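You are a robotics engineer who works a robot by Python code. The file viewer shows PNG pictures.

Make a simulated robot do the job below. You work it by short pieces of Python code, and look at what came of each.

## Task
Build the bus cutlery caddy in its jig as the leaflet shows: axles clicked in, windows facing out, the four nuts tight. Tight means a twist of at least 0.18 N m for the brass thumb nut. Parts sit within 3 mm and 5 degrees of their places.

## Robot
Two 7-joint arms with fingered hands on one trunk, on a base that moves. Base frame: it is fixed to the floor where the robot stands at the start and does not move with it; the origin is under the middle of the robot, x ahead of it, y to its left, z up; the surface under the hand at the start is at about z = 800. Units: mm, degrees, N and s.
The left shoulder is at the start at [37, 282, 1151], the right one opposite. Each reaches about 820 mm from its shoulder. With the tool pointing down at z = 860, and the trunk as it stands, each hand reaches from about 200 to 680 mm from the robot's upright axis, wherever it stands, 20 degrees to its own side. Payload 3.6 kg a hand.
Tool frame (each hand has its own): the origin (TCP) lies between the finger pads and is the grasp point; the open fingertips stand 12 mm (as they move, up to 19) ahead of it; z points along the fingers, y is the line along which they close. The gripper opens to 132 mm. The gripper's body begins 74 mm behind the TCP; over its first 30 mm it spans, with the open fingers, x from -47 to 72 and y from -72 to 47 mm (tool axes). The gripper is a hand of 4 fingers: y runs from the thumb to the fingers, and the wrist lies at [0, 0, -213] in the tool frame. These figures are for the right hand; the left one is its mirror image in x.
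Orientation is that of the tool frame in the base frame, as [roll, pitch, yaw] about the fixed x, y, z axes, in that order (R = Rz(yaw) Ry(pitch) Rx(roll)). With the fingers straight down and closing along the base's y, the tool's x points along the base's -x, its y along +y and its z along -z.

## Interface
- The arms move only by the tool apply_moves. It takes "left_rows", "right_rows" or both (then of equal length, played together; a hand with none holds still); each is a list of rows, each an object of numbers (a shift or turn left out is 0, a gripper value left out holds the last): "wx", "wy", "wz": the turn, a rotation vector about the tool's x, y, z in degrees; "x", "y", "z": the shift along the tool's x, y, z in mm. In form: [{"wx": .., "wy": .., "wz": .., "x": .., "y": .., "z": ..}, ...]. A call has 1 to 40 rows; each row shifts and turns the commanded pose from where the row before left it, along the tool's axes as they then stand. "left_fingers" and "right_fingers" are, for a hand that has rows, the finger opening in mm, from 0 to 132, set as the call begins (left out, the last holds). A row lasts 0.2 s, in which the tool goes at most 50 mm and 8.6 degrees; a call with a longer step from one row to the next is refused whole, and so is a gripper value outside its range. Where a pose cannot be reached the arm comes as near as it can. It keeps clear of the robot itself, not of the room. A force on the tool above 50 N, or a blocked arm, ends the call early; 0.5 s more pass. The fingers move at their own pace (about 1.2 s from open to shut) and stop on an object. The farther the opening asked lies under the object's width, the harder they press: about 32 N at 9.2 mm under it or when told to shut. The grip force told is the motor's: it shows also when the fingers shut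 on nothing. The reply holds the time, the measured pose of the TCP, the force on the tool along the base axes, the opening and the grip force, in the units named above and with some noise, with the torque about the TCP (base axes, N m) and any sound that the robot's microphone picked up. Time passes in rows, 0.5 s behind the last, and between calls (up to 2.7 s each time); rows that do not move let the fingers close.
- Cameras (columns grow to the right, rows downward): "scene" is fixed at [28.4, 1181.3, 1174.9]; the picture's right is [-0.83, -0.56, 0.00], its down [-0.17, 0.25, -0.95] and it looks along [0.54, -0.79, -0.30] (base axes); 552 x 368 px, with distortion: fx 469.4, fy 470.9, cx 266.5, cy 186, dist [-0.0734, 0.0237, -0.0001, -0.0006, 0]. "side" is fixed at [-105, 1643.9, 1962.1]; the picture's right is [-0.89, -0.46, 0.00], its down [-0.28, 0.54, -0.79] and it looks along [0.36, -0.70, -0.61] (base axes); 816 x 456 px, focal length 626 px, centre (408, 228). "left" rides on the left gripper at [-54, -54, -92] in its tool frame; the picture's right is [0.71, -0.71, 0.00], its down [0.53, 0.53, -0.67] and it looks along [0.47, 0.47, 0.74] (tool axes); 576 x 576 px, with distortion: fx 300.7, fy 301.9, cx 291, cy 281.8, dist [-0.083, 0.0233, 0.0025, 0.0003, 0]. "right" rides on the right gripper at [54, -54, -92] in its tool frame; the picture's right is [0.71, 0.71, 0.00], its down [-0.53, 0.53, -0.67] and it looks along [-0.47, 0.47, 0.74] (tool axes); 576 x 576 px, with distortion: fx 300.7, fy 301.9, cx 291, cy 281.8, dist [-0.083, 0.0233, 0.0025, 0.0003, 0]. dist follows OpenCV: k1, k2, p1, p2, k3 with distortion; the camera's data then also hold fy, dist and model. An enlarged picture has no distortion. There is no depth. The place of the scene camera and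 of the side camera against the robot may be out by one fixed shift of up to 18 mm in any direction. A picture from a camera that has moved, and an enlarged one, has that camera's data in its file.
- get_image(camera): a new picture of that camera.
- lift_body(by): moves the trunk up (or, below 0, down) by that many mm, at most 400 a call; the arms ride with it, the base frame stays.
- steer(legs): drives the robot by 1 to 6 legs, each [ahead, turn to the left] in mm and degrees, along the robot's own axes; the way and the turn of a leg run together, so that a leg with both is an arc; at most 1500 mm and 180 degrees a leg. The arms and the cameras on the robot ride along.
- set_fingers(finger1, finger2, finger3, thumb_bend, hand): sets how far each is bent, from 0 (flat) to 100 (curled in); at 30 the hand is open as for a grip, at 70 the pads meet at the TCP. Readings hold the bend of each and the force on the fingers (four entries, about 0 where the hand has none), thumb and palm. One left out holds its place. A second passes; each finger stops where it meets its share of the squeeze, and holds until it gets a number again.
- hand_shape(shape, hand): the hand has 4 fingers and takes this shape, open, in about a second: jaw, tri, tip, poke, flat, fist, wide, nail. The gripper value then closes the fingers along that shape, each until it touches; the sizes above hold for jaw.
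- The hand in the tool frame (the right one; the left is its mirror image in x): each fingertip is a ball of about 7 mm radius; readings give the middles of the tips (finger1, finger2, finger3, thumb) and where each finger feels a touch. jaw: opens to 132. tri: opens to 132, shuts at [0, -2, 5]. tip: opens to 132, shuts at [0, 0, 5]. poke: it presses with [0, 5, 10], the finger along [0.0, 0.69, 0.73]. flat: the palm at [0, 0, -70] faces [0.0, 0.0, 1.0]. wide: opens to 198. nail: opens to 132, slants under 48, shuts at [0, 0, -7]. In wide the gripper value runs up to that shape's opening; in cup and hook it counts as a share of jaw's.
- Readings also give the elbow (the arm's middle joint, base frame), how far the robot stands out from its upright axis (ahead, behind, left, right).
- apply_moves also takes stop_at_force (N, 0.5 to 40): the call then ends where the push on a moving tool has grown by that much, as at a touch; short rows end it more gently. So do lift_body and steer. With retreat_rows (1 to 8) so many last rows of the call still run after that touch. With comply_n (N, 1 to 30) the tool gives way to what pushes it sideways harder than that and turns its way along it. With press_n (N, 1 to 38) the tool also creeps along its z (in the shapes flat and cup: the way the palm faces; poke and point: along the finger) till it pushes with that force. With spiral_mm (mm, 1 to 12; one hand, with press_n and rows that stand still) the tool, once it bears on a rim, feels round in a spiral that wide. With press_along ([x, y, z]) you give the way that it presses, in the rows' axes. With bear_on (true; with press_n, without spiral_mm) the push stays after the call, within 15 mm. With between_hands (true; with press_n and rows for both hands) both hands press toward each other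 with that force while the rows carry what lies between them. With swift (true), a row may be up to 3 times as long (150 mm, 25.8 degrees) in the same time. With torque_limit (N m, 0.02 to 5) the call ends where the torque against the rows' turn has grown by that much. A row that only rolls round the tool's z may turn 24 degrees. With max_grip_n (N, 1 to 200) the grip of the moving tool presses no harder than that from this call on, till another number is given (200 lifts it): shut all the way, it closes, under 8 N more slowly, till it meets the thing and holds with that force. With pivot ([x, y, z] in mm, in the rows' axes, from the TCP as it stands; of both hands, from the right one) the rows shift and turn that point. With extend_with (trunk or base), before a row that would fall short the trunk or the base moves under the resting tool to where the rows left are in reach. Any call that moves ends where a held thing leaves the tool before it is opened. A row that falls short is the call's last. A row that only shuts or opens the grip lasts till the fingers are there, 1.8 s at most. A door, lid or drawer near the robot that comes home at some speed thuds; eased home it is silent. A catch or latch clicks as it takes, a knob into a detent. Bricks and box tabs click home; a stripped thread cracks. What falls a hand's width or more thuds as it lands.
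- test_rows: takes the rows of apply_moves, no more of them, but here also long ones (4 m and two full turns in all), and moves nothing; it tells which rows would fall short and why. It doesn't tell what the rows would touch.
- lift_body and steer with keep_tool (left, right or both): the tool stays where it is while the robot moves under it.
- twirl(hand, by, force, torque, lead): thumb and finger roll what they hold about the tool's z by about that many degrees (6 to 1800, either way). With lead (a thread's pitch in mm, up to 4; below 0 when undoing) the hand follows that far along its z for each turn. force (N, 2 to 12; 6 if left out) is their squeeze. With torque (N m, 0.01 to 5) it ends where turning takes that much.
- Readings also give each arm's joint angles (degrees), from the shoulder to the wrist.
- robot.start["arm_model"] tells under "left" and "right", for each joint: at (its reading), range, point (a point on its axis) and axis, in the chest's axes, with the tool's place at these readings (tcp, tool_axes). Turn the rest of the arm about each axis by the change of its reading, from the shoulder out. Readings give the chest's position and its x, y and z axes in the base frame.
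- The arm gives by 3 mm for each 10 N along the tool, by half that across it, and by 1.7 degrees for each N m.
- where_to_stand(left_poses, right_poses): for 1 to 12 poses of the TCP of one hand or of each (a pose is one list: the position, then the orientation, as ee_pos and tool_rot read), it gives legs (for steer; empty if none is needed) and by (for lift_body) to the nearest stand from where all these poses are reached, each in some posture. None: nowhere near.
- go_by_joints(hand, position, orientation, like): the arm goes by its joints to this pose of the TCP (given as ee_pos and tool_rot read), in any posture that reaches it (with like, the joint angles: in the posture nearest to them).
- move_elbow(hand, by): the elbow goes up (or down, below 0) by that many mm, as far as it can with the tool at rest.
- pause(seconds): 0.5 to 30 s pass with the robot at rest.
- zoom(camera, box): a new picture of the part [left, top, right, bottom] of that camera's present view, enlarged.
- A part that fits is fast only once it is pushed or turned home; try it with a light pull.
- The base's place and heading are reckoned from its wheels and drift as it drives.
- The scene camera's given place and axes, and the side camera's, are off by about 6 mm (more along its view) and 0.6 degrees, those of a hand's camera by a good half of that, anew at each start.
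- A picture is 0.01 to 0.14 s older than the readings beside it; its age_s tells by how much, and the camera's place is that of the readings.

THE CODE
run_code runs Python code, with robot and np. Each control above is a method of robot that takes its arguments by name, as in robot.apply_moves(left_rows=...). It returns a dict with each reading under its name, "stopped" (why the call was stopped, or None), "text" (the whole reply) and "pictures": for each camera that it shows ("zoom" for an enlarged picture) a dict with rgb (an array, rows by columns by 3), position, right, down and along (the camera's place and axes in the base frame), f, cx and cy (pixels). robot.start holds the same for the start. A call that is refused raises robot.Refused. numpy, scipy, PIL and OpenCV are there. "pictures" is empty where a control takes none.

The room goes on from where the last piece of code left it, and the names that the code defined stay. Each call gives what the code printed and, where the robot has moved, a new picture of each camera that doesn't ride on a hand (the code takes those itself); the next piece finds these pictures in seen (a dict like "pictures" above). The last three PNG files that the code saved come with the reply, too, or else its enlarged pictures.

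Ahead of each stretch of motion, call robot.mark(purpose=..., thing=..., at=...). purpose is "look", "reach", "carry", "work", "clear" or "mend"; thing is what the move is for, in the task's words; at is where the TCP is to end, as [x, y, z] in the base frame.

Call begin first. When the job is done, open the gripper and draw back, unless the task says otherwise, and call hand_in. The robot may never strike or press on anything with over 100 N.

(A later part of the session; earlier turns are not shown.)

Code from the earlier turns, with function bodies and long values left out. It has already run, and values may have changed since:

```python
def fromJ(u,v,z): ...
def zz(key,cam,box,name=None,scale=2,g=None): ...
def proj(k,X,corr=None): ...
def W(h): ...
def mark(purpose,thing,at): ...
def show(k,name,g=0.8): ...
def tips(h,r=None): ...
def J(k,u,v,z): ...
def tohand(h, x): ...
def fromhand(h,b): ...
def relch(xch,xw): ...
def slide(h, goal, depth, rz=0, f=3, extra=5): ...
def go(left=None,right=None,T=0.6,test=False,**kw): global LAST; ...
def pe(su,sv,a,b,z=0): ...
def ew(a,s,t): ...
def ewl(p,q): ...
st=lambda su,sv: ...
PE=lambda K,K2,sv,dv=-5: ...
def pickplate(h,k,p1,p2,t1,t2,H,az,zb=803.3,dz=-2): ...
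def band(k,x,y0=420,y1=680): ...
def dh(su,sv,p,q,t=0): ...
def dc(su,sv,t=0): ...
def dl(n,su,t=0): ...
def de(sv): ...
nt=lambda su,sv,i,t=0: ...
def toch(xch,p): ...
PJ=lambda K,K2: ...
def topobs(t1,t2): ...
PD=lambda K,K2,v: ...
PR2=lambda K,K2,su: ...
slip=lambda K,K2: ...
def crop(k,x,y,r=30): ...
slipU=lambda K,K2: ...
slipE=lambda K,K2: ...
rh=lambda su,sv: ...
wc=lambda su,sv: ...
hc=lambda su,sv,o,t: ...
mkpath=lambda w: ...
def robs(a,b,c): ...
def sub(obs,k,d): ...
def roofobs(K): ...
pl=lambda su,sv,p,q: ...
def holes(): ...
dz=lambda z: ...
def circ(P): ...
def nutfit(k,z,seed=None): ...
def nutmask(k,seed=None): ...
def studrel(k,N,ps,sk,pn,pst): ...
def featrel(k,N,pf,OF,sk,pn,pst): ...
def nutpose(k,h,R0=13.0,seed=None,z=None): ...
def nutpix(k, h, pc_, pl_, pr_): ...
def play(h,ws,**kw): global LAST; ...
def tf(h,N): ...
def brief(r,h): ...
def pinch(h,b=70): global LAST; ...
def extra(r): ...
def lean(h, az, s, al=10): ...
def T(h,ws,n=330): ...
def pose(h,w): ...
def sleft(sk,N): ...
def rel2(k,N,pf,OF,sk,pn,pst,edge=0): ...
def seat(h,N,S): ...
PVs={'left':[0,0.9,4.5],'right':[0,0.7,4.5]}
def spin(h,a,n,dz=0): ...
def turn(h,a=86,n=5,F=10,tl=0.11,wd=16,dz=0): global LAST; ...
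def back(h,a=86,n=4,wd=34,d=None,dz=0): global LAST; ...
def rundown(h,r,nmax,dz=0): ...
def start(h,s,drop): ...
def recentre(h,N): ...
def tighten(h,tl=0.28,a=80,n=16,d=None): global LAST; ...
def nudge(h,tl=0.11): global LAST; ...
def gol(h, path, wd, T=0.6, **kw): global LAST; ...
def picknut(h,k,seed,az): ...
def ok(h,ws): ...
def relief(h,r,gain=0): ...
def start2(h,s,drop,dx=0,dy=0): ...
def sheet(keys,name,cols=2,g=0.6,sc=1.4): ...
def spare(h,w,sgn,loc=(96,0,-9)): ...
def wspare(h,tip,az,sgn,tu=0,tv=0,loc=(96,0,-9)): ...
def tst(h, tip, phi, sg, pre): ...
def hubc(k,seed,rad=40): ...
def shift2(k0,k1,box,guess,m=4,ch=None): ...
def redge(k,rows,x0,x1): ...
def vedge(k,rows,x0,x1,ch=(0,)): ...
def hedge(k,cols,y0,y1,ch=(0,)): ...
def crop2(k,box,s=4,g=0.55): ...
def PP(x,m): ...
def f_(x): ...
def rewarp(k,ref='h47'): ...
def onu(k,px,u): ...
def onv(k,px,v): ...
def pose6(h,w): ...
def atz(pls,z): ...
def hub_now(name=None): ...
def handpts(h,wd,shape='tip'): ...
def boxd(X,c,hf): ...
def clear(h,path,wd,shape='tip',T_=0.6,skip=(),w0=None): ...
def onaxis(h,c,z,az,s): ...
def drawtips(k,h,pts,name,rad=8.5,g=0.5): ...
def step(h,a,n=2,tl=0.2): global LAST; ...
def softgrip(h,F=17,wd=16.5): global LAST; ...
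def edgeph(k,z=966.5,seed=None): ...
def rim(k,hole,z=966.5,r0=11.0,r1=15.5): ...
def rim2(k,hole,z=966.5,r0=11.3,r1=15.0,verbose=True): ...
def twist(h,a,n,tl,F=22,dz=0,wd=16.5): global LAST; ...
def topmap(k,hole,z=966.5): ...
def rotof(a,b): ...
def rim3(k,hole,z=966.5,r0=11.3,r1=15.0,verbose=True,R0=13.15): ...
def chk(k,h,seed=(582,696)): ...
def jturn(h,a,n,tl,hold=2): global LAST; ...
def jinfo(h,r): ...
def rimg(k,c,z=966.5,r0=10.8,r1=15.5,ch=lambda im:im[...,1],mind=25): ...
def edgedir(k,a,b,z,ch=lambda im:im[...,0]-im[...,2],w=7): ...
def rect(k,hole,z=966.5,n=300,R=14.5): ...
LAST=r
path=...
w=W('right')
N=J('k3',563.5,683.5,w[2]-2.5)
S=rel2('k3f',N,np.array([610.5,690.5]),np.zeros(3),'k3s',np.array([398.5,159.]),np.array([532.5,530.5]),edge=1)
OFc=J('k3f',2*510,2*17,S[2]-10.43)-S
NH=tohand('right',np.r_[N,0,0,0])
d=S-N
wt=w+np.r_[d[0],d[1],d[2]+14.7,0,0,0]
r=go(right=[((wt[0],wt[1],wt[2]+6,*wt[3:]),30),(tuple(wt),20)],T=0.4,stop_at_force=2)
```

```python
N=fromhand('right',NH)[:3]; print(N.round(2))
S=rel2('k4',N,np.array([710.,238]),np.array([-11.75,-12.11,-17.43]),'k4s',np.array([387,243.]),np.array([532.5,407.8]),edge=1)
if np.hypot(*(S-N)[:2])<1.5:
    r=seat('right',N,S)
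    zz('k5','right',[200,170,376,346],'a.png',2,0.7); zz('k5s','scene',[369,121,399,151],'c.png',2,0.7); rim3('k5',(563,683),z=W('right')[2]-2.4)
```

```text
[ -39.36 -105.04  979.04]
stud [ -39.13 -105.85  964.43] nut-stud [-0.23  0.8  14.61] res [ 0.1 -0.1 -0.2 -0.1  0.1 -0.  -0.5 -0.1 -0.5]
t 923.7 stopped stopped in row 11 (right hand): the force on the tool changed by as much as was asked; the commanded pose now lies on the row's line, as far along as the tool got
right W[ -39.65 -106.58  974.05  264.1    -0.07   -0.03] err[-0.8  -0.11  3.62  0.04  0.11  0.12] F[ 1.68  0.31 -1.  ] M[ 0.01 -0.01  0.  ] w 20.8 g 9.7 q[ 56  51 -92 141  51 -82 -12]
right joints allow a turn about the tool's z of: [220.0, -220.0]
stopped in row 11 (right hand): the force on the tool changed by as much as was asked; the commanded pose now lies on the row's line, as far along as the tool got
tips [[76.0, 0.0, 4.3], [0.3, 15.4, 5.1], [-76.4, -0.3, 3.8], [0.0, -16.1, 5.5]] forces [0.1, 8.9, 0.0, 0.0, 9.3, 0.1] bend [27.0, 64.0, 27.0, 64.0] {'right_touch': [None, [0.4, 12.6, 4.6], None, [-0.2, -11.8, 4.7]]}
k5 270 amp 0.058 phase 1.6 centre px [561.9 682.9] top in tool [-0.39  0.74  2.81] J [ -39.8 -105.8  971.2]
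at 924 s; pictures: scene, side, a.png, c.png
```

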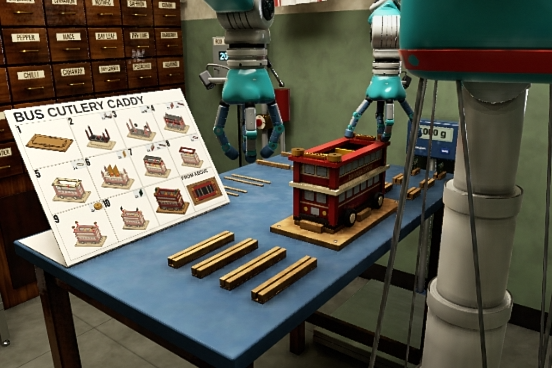

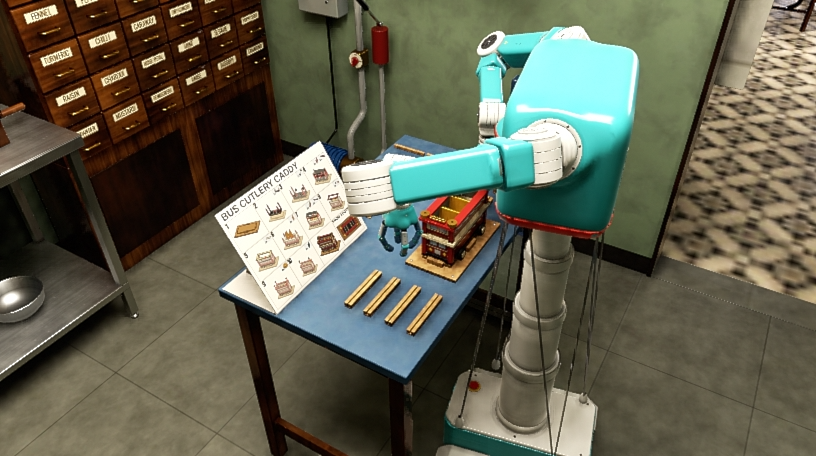

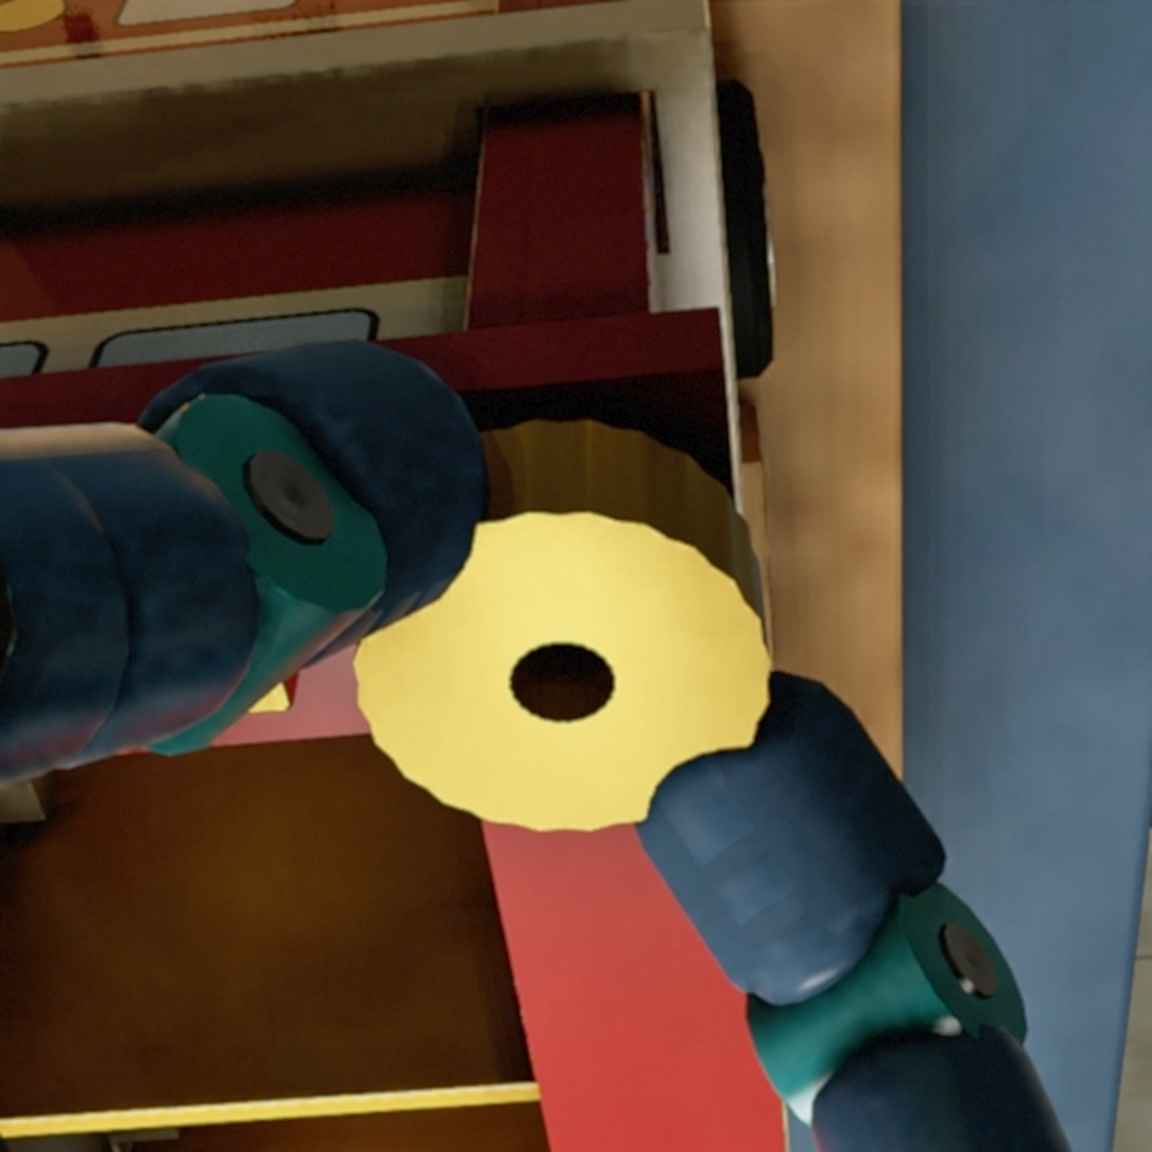

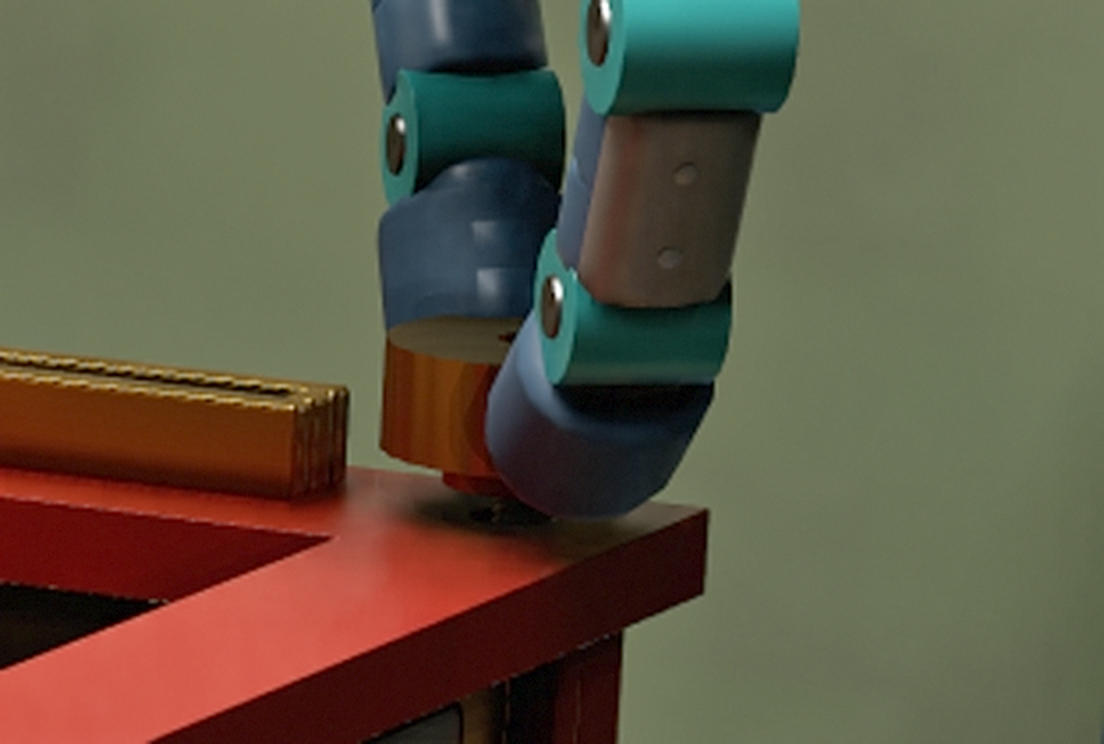

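```python
for az in (264,240,225,210,180):
    wq=np.array(onaxis('right',(-39.3,-106),968.2,az,-1))
    print(az,wq.round(1),spare('right',wq,1,(76,0,4.3)).round(1),spare('right',wq,-1,(76,0,4.3)).round(1))
print(ok('right',[tuple(onaxis('right',(-39.3,-106),968.2,az,-1)) for az in (264,240,225,210,180,176)]))
```

```text
264 [ -39.5 -107.   968.2  264.    -7.7   -6.3] [ -97.1 -153.7  950.8] [ 19.3 -59.5 977.1]
240 [ -39.9 -106.9  968.2  240.    -9.6   -2.6] [-111.5 -126.1  950.8] [ 33.2 -87.3 977.1]
225 [ -40.1 -106.7  968.2  225.    -9.9    0. ] [-114.2 -106.7  950.8] [  35.5 -106.7  977.1]
210 [ -40.2 -106.5  968.2  210.    -9.6    2.6] [-111.8  -87.3  950.8] [  32.8 -126.   977.1]
180 [ -40.3 -105.9  968.2  180.    -7.     7. ] [-92.8 -53.5 950.8] [  13.1 -159.4  977.1]
True
at 924 s; pictures: scene, side
```

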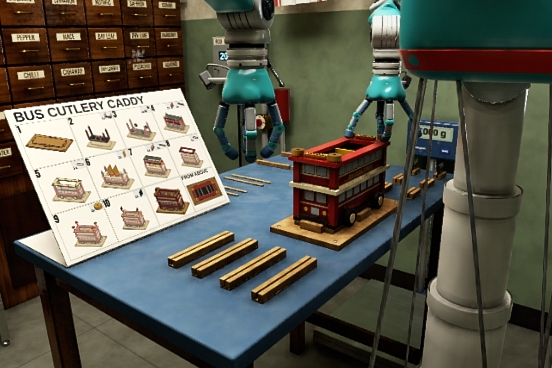

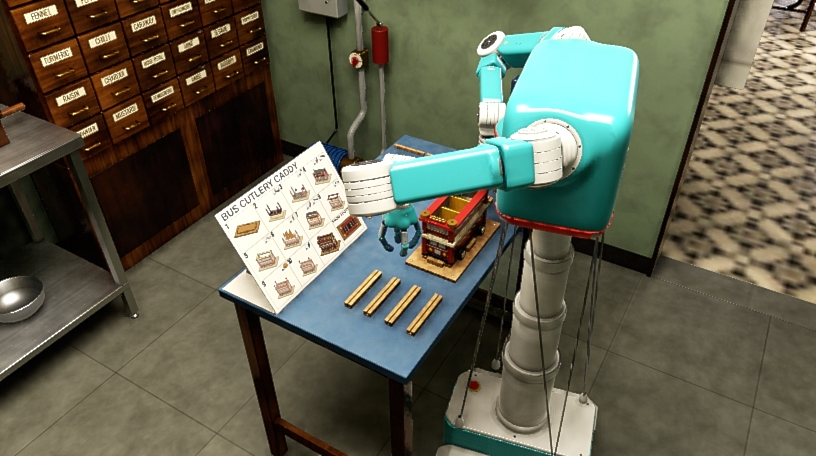

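```python
h='right'; mark('work','screw down the last brass thumb nut',(-40,-106.5,969))
r=start2('right',-1,1.5,-0.4,0)
if not extra(r) and np.linalg.norm(r['right_contact_force'])<7: r=rundown('right',r,2)
tips('right',r)
chk('k6','right',(570,690)); zz('k6s','scene',[369,121,399,151],'c.png',2,0.7); show('k6','a.png',0.7)
```

```text
t 927.4 F [-0.4 -1.1  0.4] Mz 0.0 w 33.7 g 0.0 spare [ 92.3  -5.7 -96.   -9.4] yaw -144.6 z 970.2 []
t 929.7 F [ 1.8 -1.5 -0.6] Mz 0.0 w 20.2 g 9.8 spare [ 81.3   2.4 -80.7   2.3] yaw 129.3 z 969.9 []
t 932.0 F [ 1.1 -0.3 -0.4] Mz 0.0 w 32.8 g 0.1 spare [ 95.9  -9.1 -93.8  -8.8] yaw -144.2 z 971.3 []
t 934.3 F [ 1.6 -0.2 -0.1] Mz 0.04 w 22.2 g 10.2 spare [ 75.9   5.  -78.4   2.6] yaw 129.1 z 970.7 []
t 936.7 F [ 0.3 -0.5  0.1] Mz 0.04 w 34.7 g 0.1 spare [ 96.3  -9.8 -93.9  -7. ] yaw -144.4 z 969.6 []
t 939.0 F [ 0.4 -1.  -0.3] Mz 0.02 w 22.9 g 9.8 spare [ 75.6   4.6 -80.8   1.5] yaw 129.3 z 970.7 []
tips [[75.6, -0.3, 4.6], [0.2, 16.3, 4.9], [-80.8, 0.7, 1.5], [-0.5, -15.9, 4.9]] forces [0.0, 6.9, 0.0, 0.1, 8.2, 0.1] bend [28.0, 64.0, 22.0, 63.0] {'right_touch': [None, [-1.0, 11.7, 5.5], None, [1.3, -11.6, 5.0]]}
k6 260 amp 0.056 phase -0.0 centre px [561.1 701.1] top in tool [-0.64  0.93  1.41] J [ -38.1 -107.2  968.6]
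   W [ -39.38 -107.21  969.85  178.01   -6.95    7.53]
at 939 s; pictures: scene, side, c.png, a.png
```

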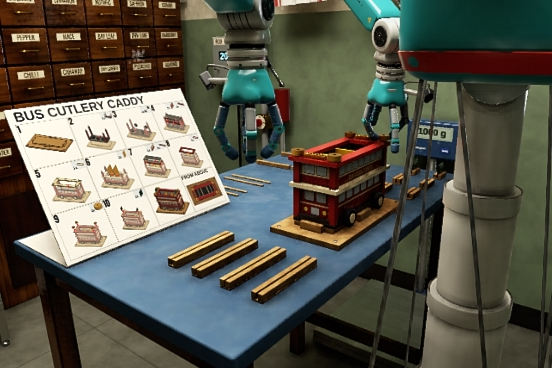

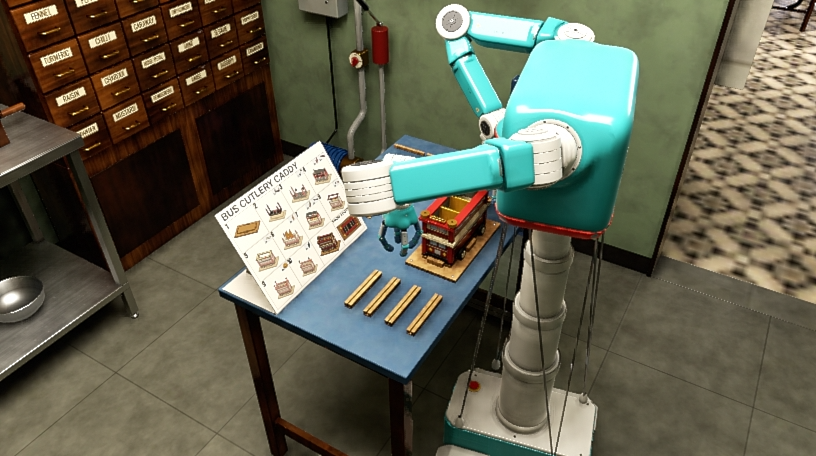

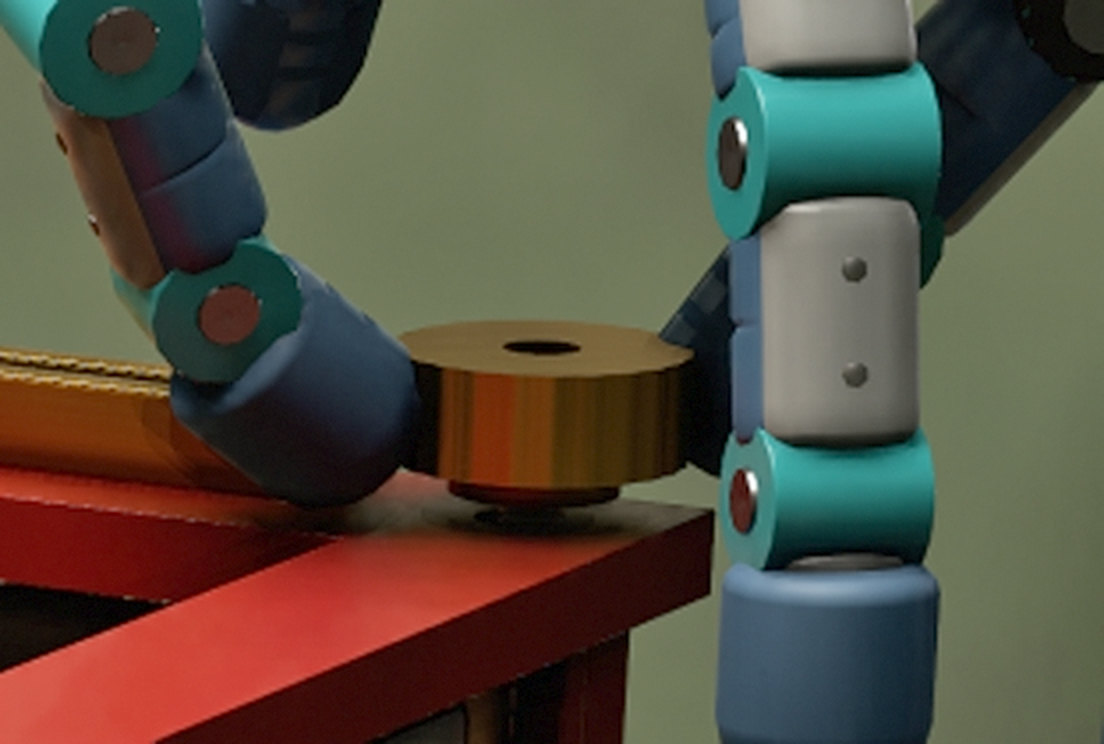

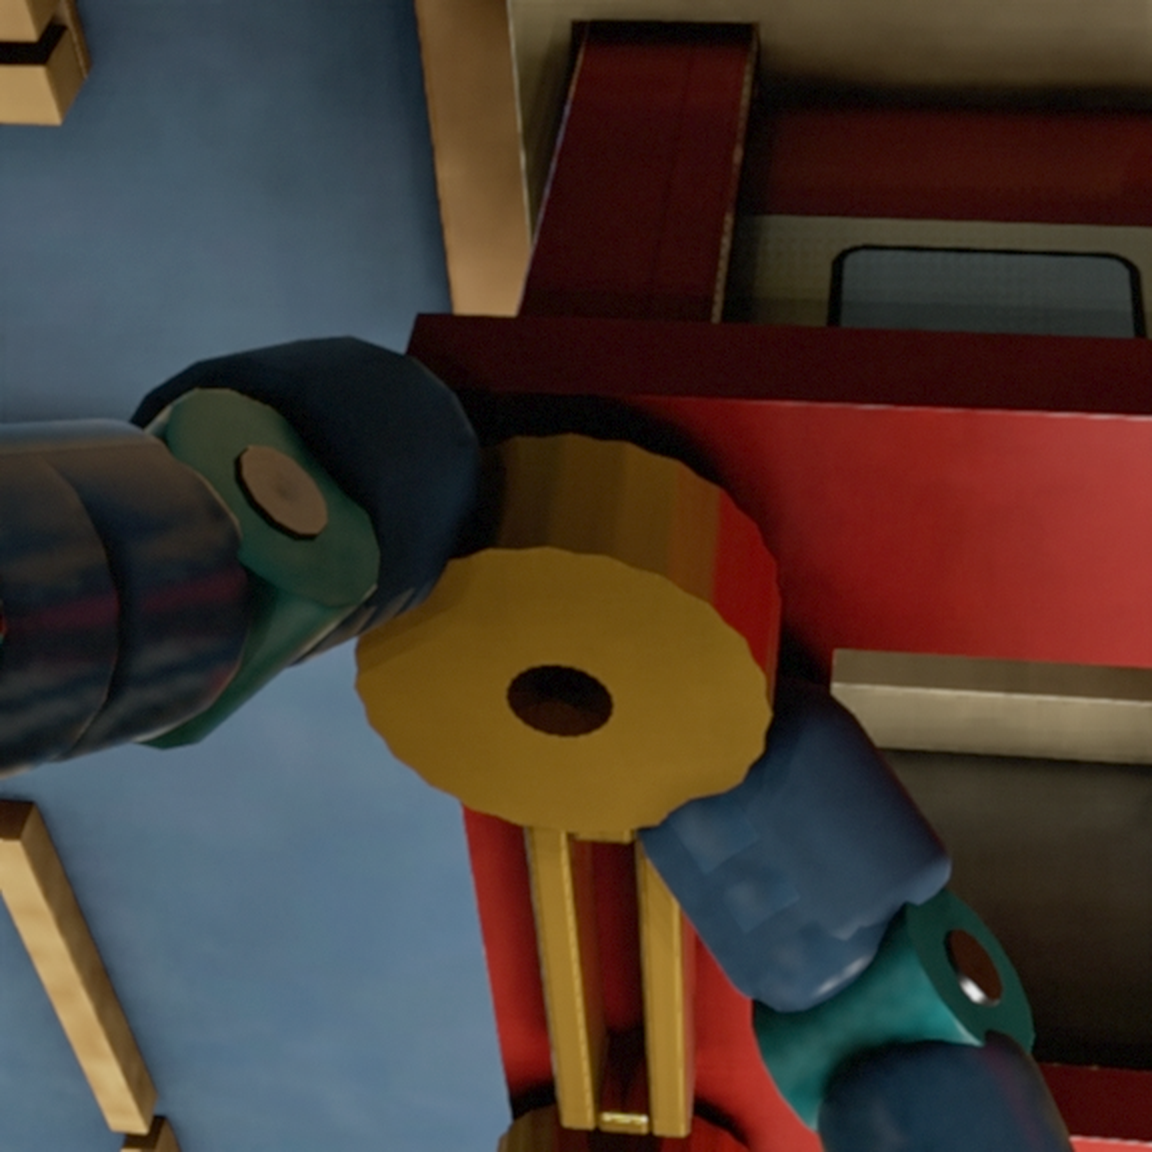

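```python
def rundown2(h,nmax,dz=0.17):
    for i in range(nmax):
        rb=back(h)
        if extra(rb) or np.linalg.norm(rb[h+'_contact_force'])>5: return rb
        r=turn(h,dz=dz)
        if extra(r) or np.linalg.norm(r[h+'_contact_force'])>5 or r[h+'_grip_width']<18.5: break
    return r
r=rundown2('right',7); tips('right',r)
chk('k7','right',(565,695)); zz('k7s','scene',[369,121,399,151],'c.png',2,0.7); show('k7','a.png',0.7)
```

```text
t 941.3 F [-0.3  0.5  0.6] Mz 0.0 w 35.0 g 0.1 spare [ 91.8  -5.4 -96.1  -8.7] yaw -144.4 z 970.7 []
t 943.7 F [ 0.9 -0.8 -0.1] Mz 0.01 w 22.8 g 10.1 spare [ 80.    2.2 -75.7   3.4] yaw 129.1 z 970.3 []
t 946.0 F [-0.4 -0.5 -0.7] Mz -0.02 w 34.2 g 0.0 spare [ 96.3 -10.3 -95.8 -10.1] yaw -144.5 z 968.6 []
t 948.3 F [ 1.  -1.9  0.4] Mz 0.06 w 22.5 g 4.4 spare [ 79.8   2.3 -79.1   2.1] yaw 128.8 z 969.1 []
t 950.6 F [-0.4  0.1 -0.4] Mz 0.02 w 33.0 g 0.0 spare [ 95.5  -8.  -95.6  -7.4] yaw -144.4 z 969.3 []
t 952.9 F [ 0.6 -3.4  1.1] Mz 0.01 w 21.9 g 10.1 spare [ 81.7   1.  -78.5   3.3] yaw 129.2 z 971.5 []
t 955.0 F [ 0.6 -0.3 -0.7] Mz 0.0 w 34.7 g 0.1 spare [ 96.   -9.2 -96.6  -8.9] yaw -144.3 z 970.4 []
t 957.4 F [-0.3 -3.   0.9] Mz 0.05 w 22.2 g 5.7 spare [ 81.3   1.1 -80.9   1.6] yaw 129.2 z 970.6 []
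t 959.5 F [-1.1 -0.3  0.4] Mz 0.0 w 32.8 g 0.0 spare [ 95.7  -9.8 -95.   -9.7] yaw -144.4 z 970.6 []
t 961.9 F [-1.4 -2.8  0. ] Mz 0.06 w 22.0 g 10.1 spare [ 78.8   1.9 -76.3   4.6] yaw 129.0 z 970.9 []
t 964.0 F [ 0.7 -0.1  0.1] Mz 0.02 w 35.3 g 0.1 spare [ 91.9  -5.9 -92.6  -6.7] yaw -144.6 z 970.5 []
t 966.3 F [-1.9 -2.1 -0.3] Mz 0.02 w 22.8 g 10.0 spare [ 79.1   3.  -79.3   3.1] yaw 128.5 z 970.7 []
t 968.5 F [-0.2  0.2  0.1] Mz -0.01 w 34.2 g 0.0 spare [ 97.1  -9.3 -96.1  -8.8] yaw -144.4 z 969.3 []
t 971.0 F [ 0.9 -1.9  0.3] Mz 0.01 w 23.1 g 4.6 spare [ 79.8   2.  -78.6   2.1] yaw 128.9 z 971.7 []
tips [[79.8, -0.3, 2.0], [0.2, 16.9, 4.5], [-78.6, -0.5, 2.1], [-0.1, -16.5, 5.0]] forces [0.0, 2.7, 0.0, 0.1, 4.2, 0.0] bend [23.0, 64.0, 24.0, 63.0] {'right_touch': [None, [1.0, 12.2, 5.0], None, [1.7, -13.2, 3.8]]}
k7 265 amp 0.055 phase 5.7 centre px [573.9 662.9] top in tool [0.88 0.53 3.54] J [ -39.2 -106.4  966.7]
   W [ -39.46 -106.91  970.31  177.53   -6.76    7.7 ]
at 971 s; pictures: scene, side, c.png, a.png
```

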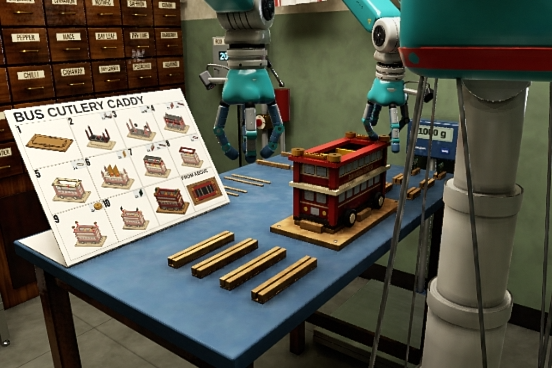

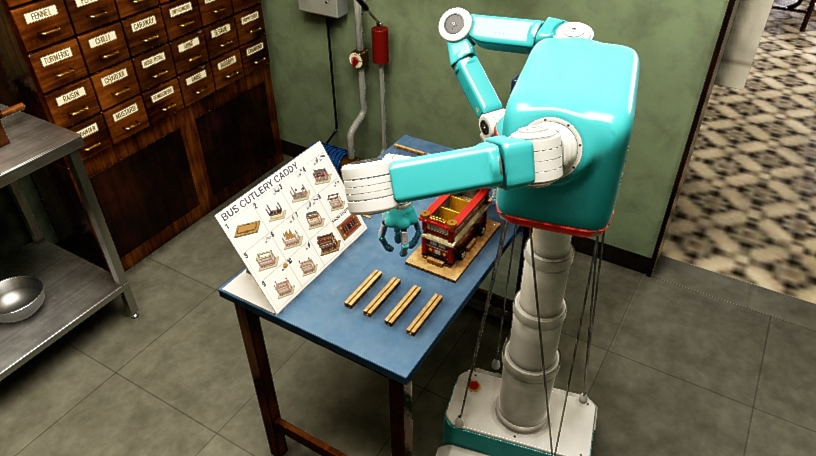

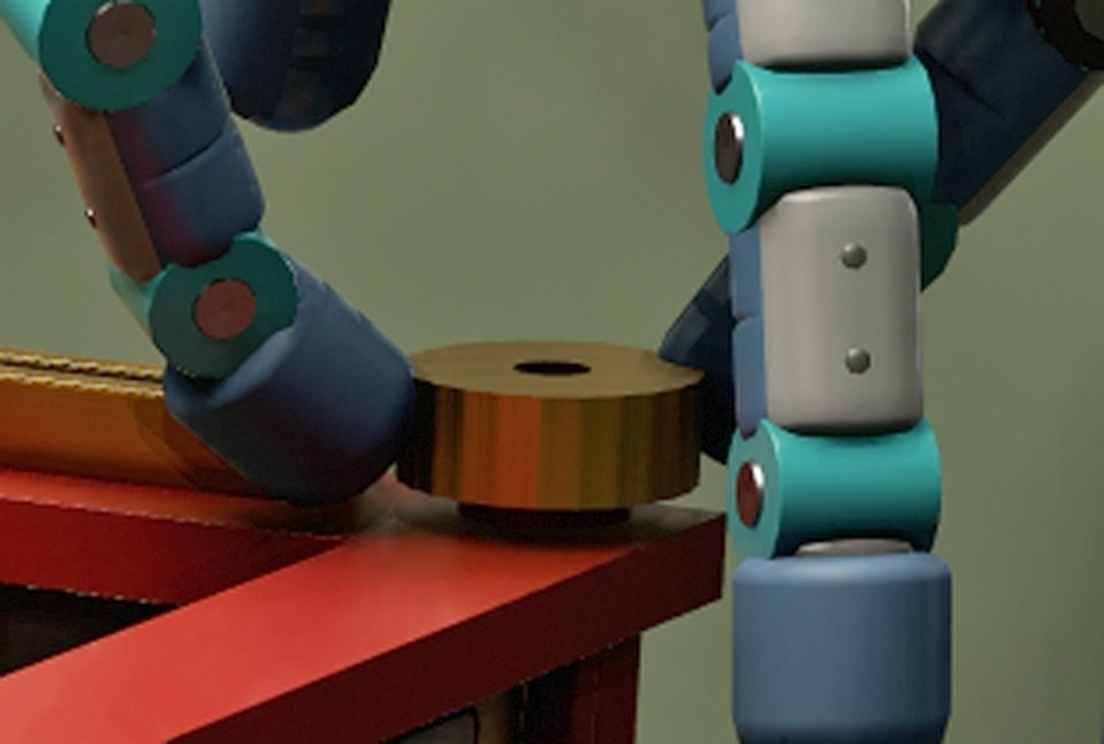

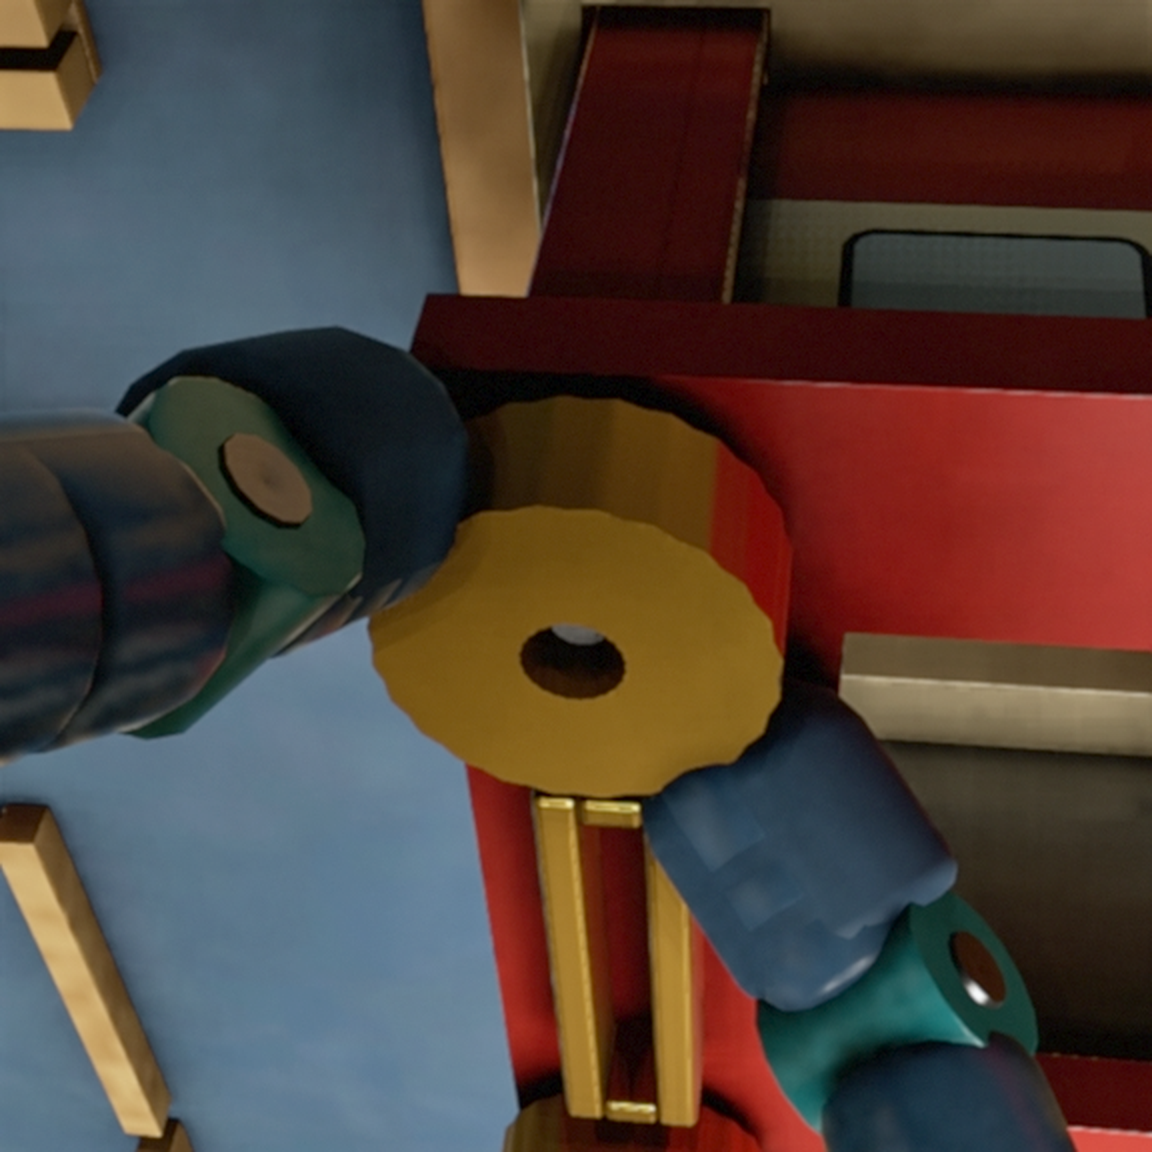

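```python
r=back('right',d=dict(x=0.8,y=-0.1),dz=1.6)
chk('k8','right',(565,690)); zz('k8s','scene',[369,121,399,151],'c.png',2,0.7); show('k8','a.png',0.7)
```

```text
t 973.3 F [-0.4 -0.3 -0.6] Mz 0.0 w 34.6 g 0.0 spare [ 89.4  -4.3 -93.1  -6.7] yaw -144.5 z 968.9 []
k8 360 amp 0.059 phase 5.1 centre px [572.4 703.9] top in tool [-0.08  1.36  1.03] J [ -40.7 -105.   968.2]
   W [ -40.02 -106.2   969.17  264.     -7.82   -6.19]
at 973 s; pictures: scene, side, c.png, a.png
```

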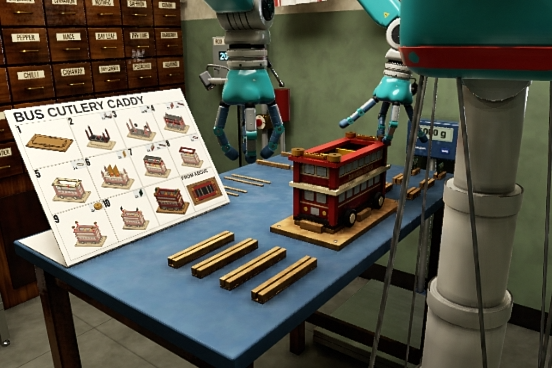

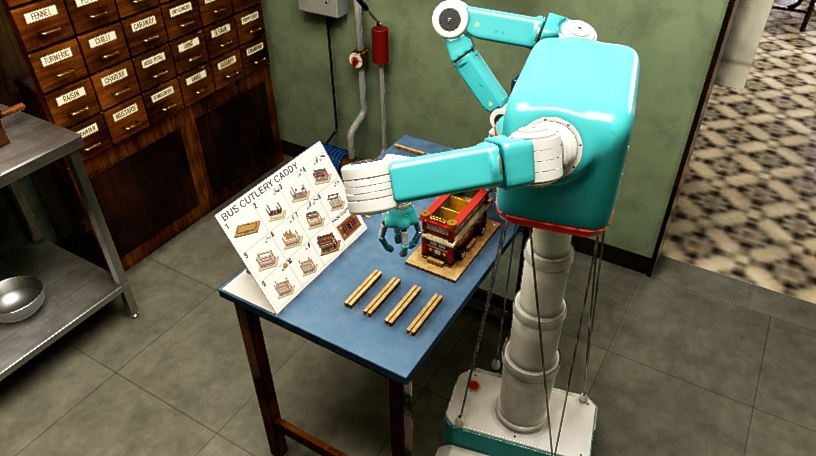

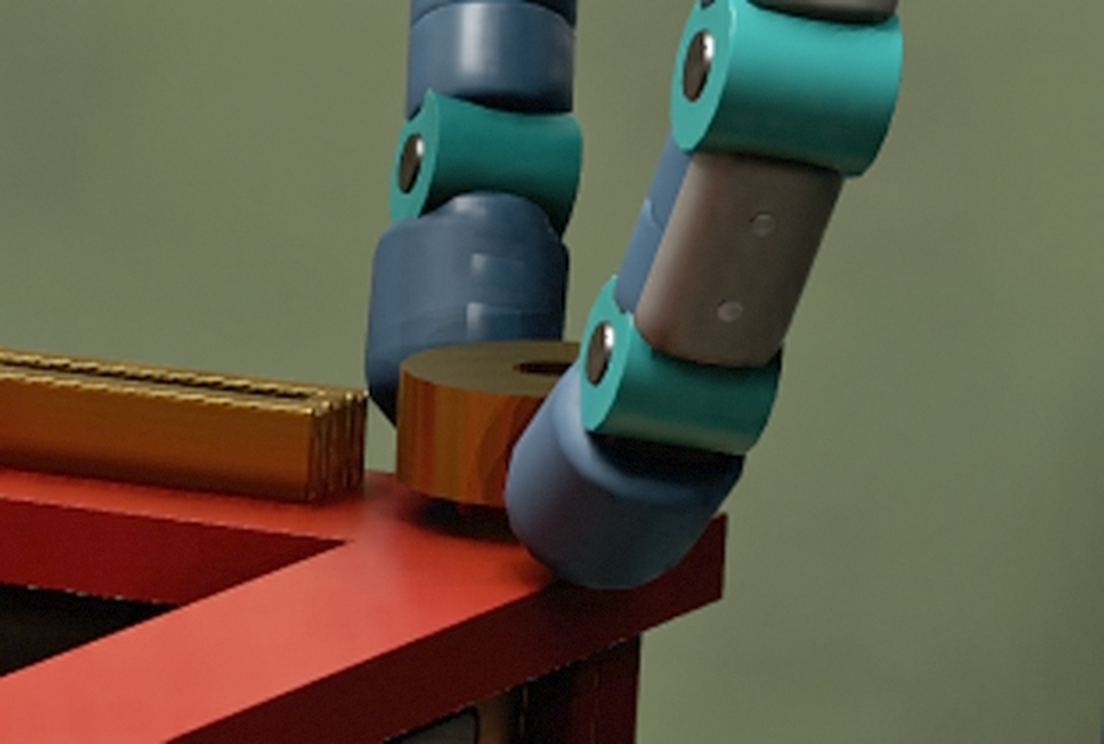

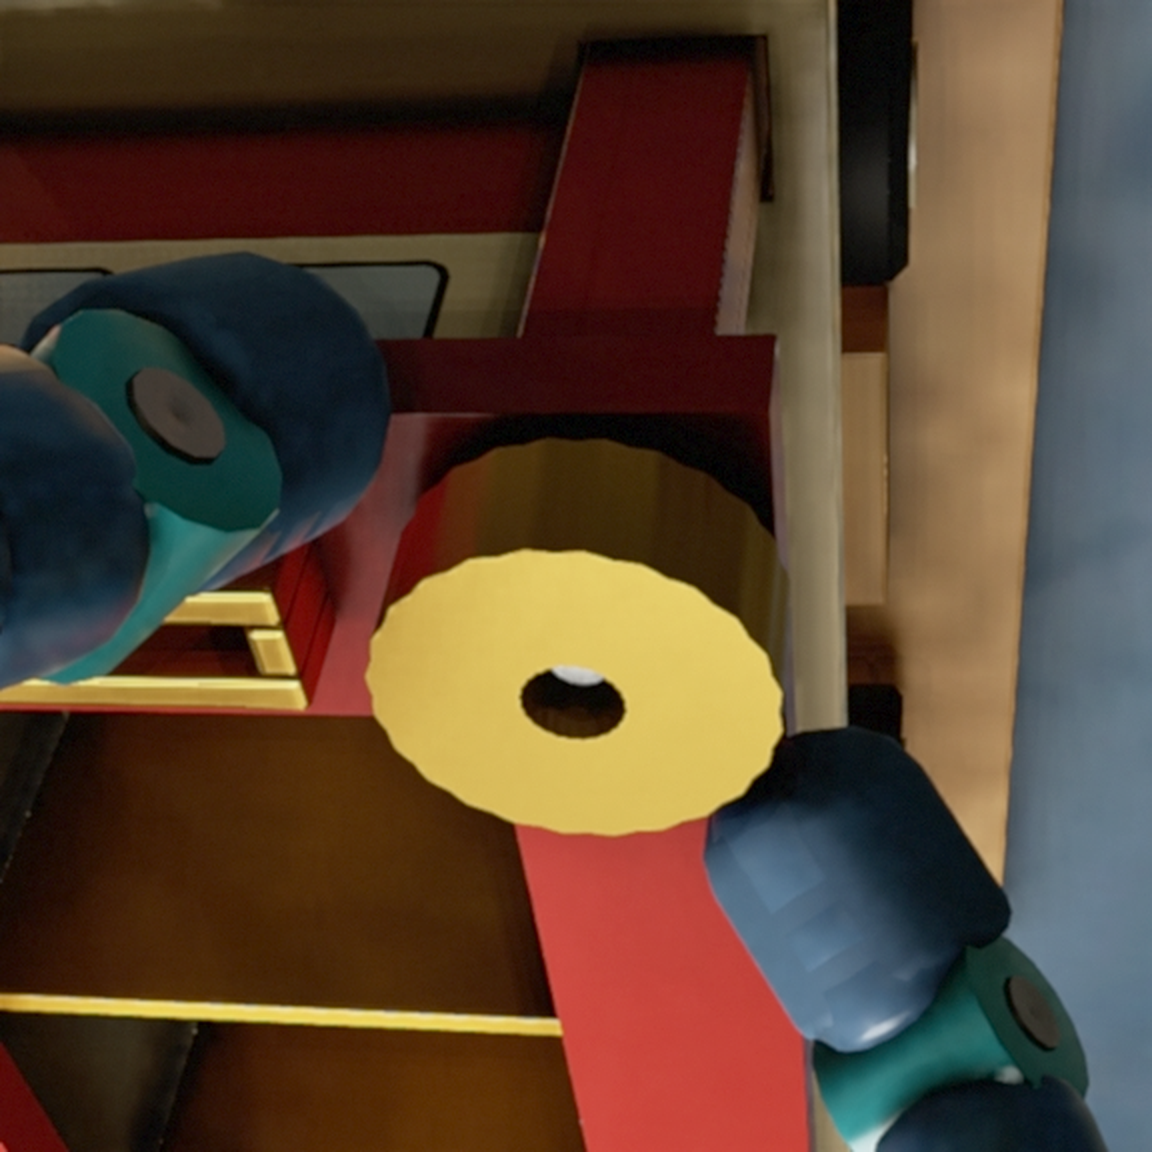

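```python
def turn3(h,a=86,n=8,F=10,tl=0.09,wd=16,d=None):
    global LAST
    r=robot.apply_moves(**{h+'_rows':[d or {}]+spin(h,a,n),h+'_fingers':wd},max_grip_n=F,torque_limit=tl,pivot=PVs[h],swift=True); LAST=r; brief(r,h); return r
r=turn3('right',d=dict(x=0.3,y=0.4))
for i in range(3):
    if extra(r) or np.linalg.norm(r['right_contact_force'])>5 or r['right_grip_width']<18.5 or r['right_moment'][2]>0.08: break
    rb=back('right',wd=32)
    if extra(rb) or np.linalg.norm(rb['right_contact_force'])>5: r=rb; break
    r=turn3('right')
tips('right',r)
chk('k9','right',(570,690)); zz('k9s','scene',[369,121,399,151],'c.png',2,0.7); show('k9','a.png',0.7)
```

```text
t 976.2 F [ 1.7 -3.7  0.2] Mz 0.06 w 22.2 g 9.9 spare [ 81.2   2.  -76.9   3.2] yaw 128.8 z 968.1 []
t 978.5 F [-0.  -0.9 -0.6] Mz -0.01 w 32.4 g 0.0 spare [ 95.6  -9.3 -94.9  -9.3] yaw -144.7 z 970.1 []
t 981.4 F [ 0.2 -3.5 -0.1] Mz 0.04 w 22.5 g 5.4 spare [ 81.3   1.  -82.2   1. ] yaw 129.0 z 969.5 []
t 983.5 F [-0.6  0.3 -0.1] Mz -0.02 w 32.2 g 0.1 spare [ 96.2  -8.4 -95.6  -7.6] yaw -144.7 z 969.4 []
t 986.4 F [-1.3 -2.6  0.9] Mz 0.06 w 22.8 g 10.0 spare [ 74.6   3.7 -74.7   3.9] yaw 128.5 z 969.9 []
t 988.5 F [ 0.1 -0.3 -0.6] Mz 0.01 w 31.2 g 0.0 spare [ 95.9  -8.5 -92.6  -6.9] yaw -144.8 z 969.1 []
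t 991.6 F [-0.2 -2.1  0.8] Mz 0.06 w 21.0 g 9.7 spare [ 74.6   4.  -81.2   2.2] yaw 134.6 z 968.9 ['stopped in row 9 (right hand): the torque grew by the amount asked; the commanded pose is now the measured one']
tips [[74.6, -0.3, 4.0], [0.1, 15.8, 4.6], [-81.2, -0.3, 2.2], [0.0, -15.8, 4.0]] forces [0.2, 8.9, 0.1, 0.0, 9.9, 0.1] bend [28.0, 65.0, 20.0, 64.0] {'right_touch': [None, [-0.3, 12.5, 5.3], None, [1.4, -11.8, 5.3]]}
k9 244 amp 0.053 phase 4.3 centre px [573.  693.4] top in tool [0.   1.33 1.96] J [ -39.6 -105.   966. ]
   W [ -40.7  -105.74  967.89  183.38   -7.56    6.92]
at 992 s; pictures: scene, side, c.png, a.png
```

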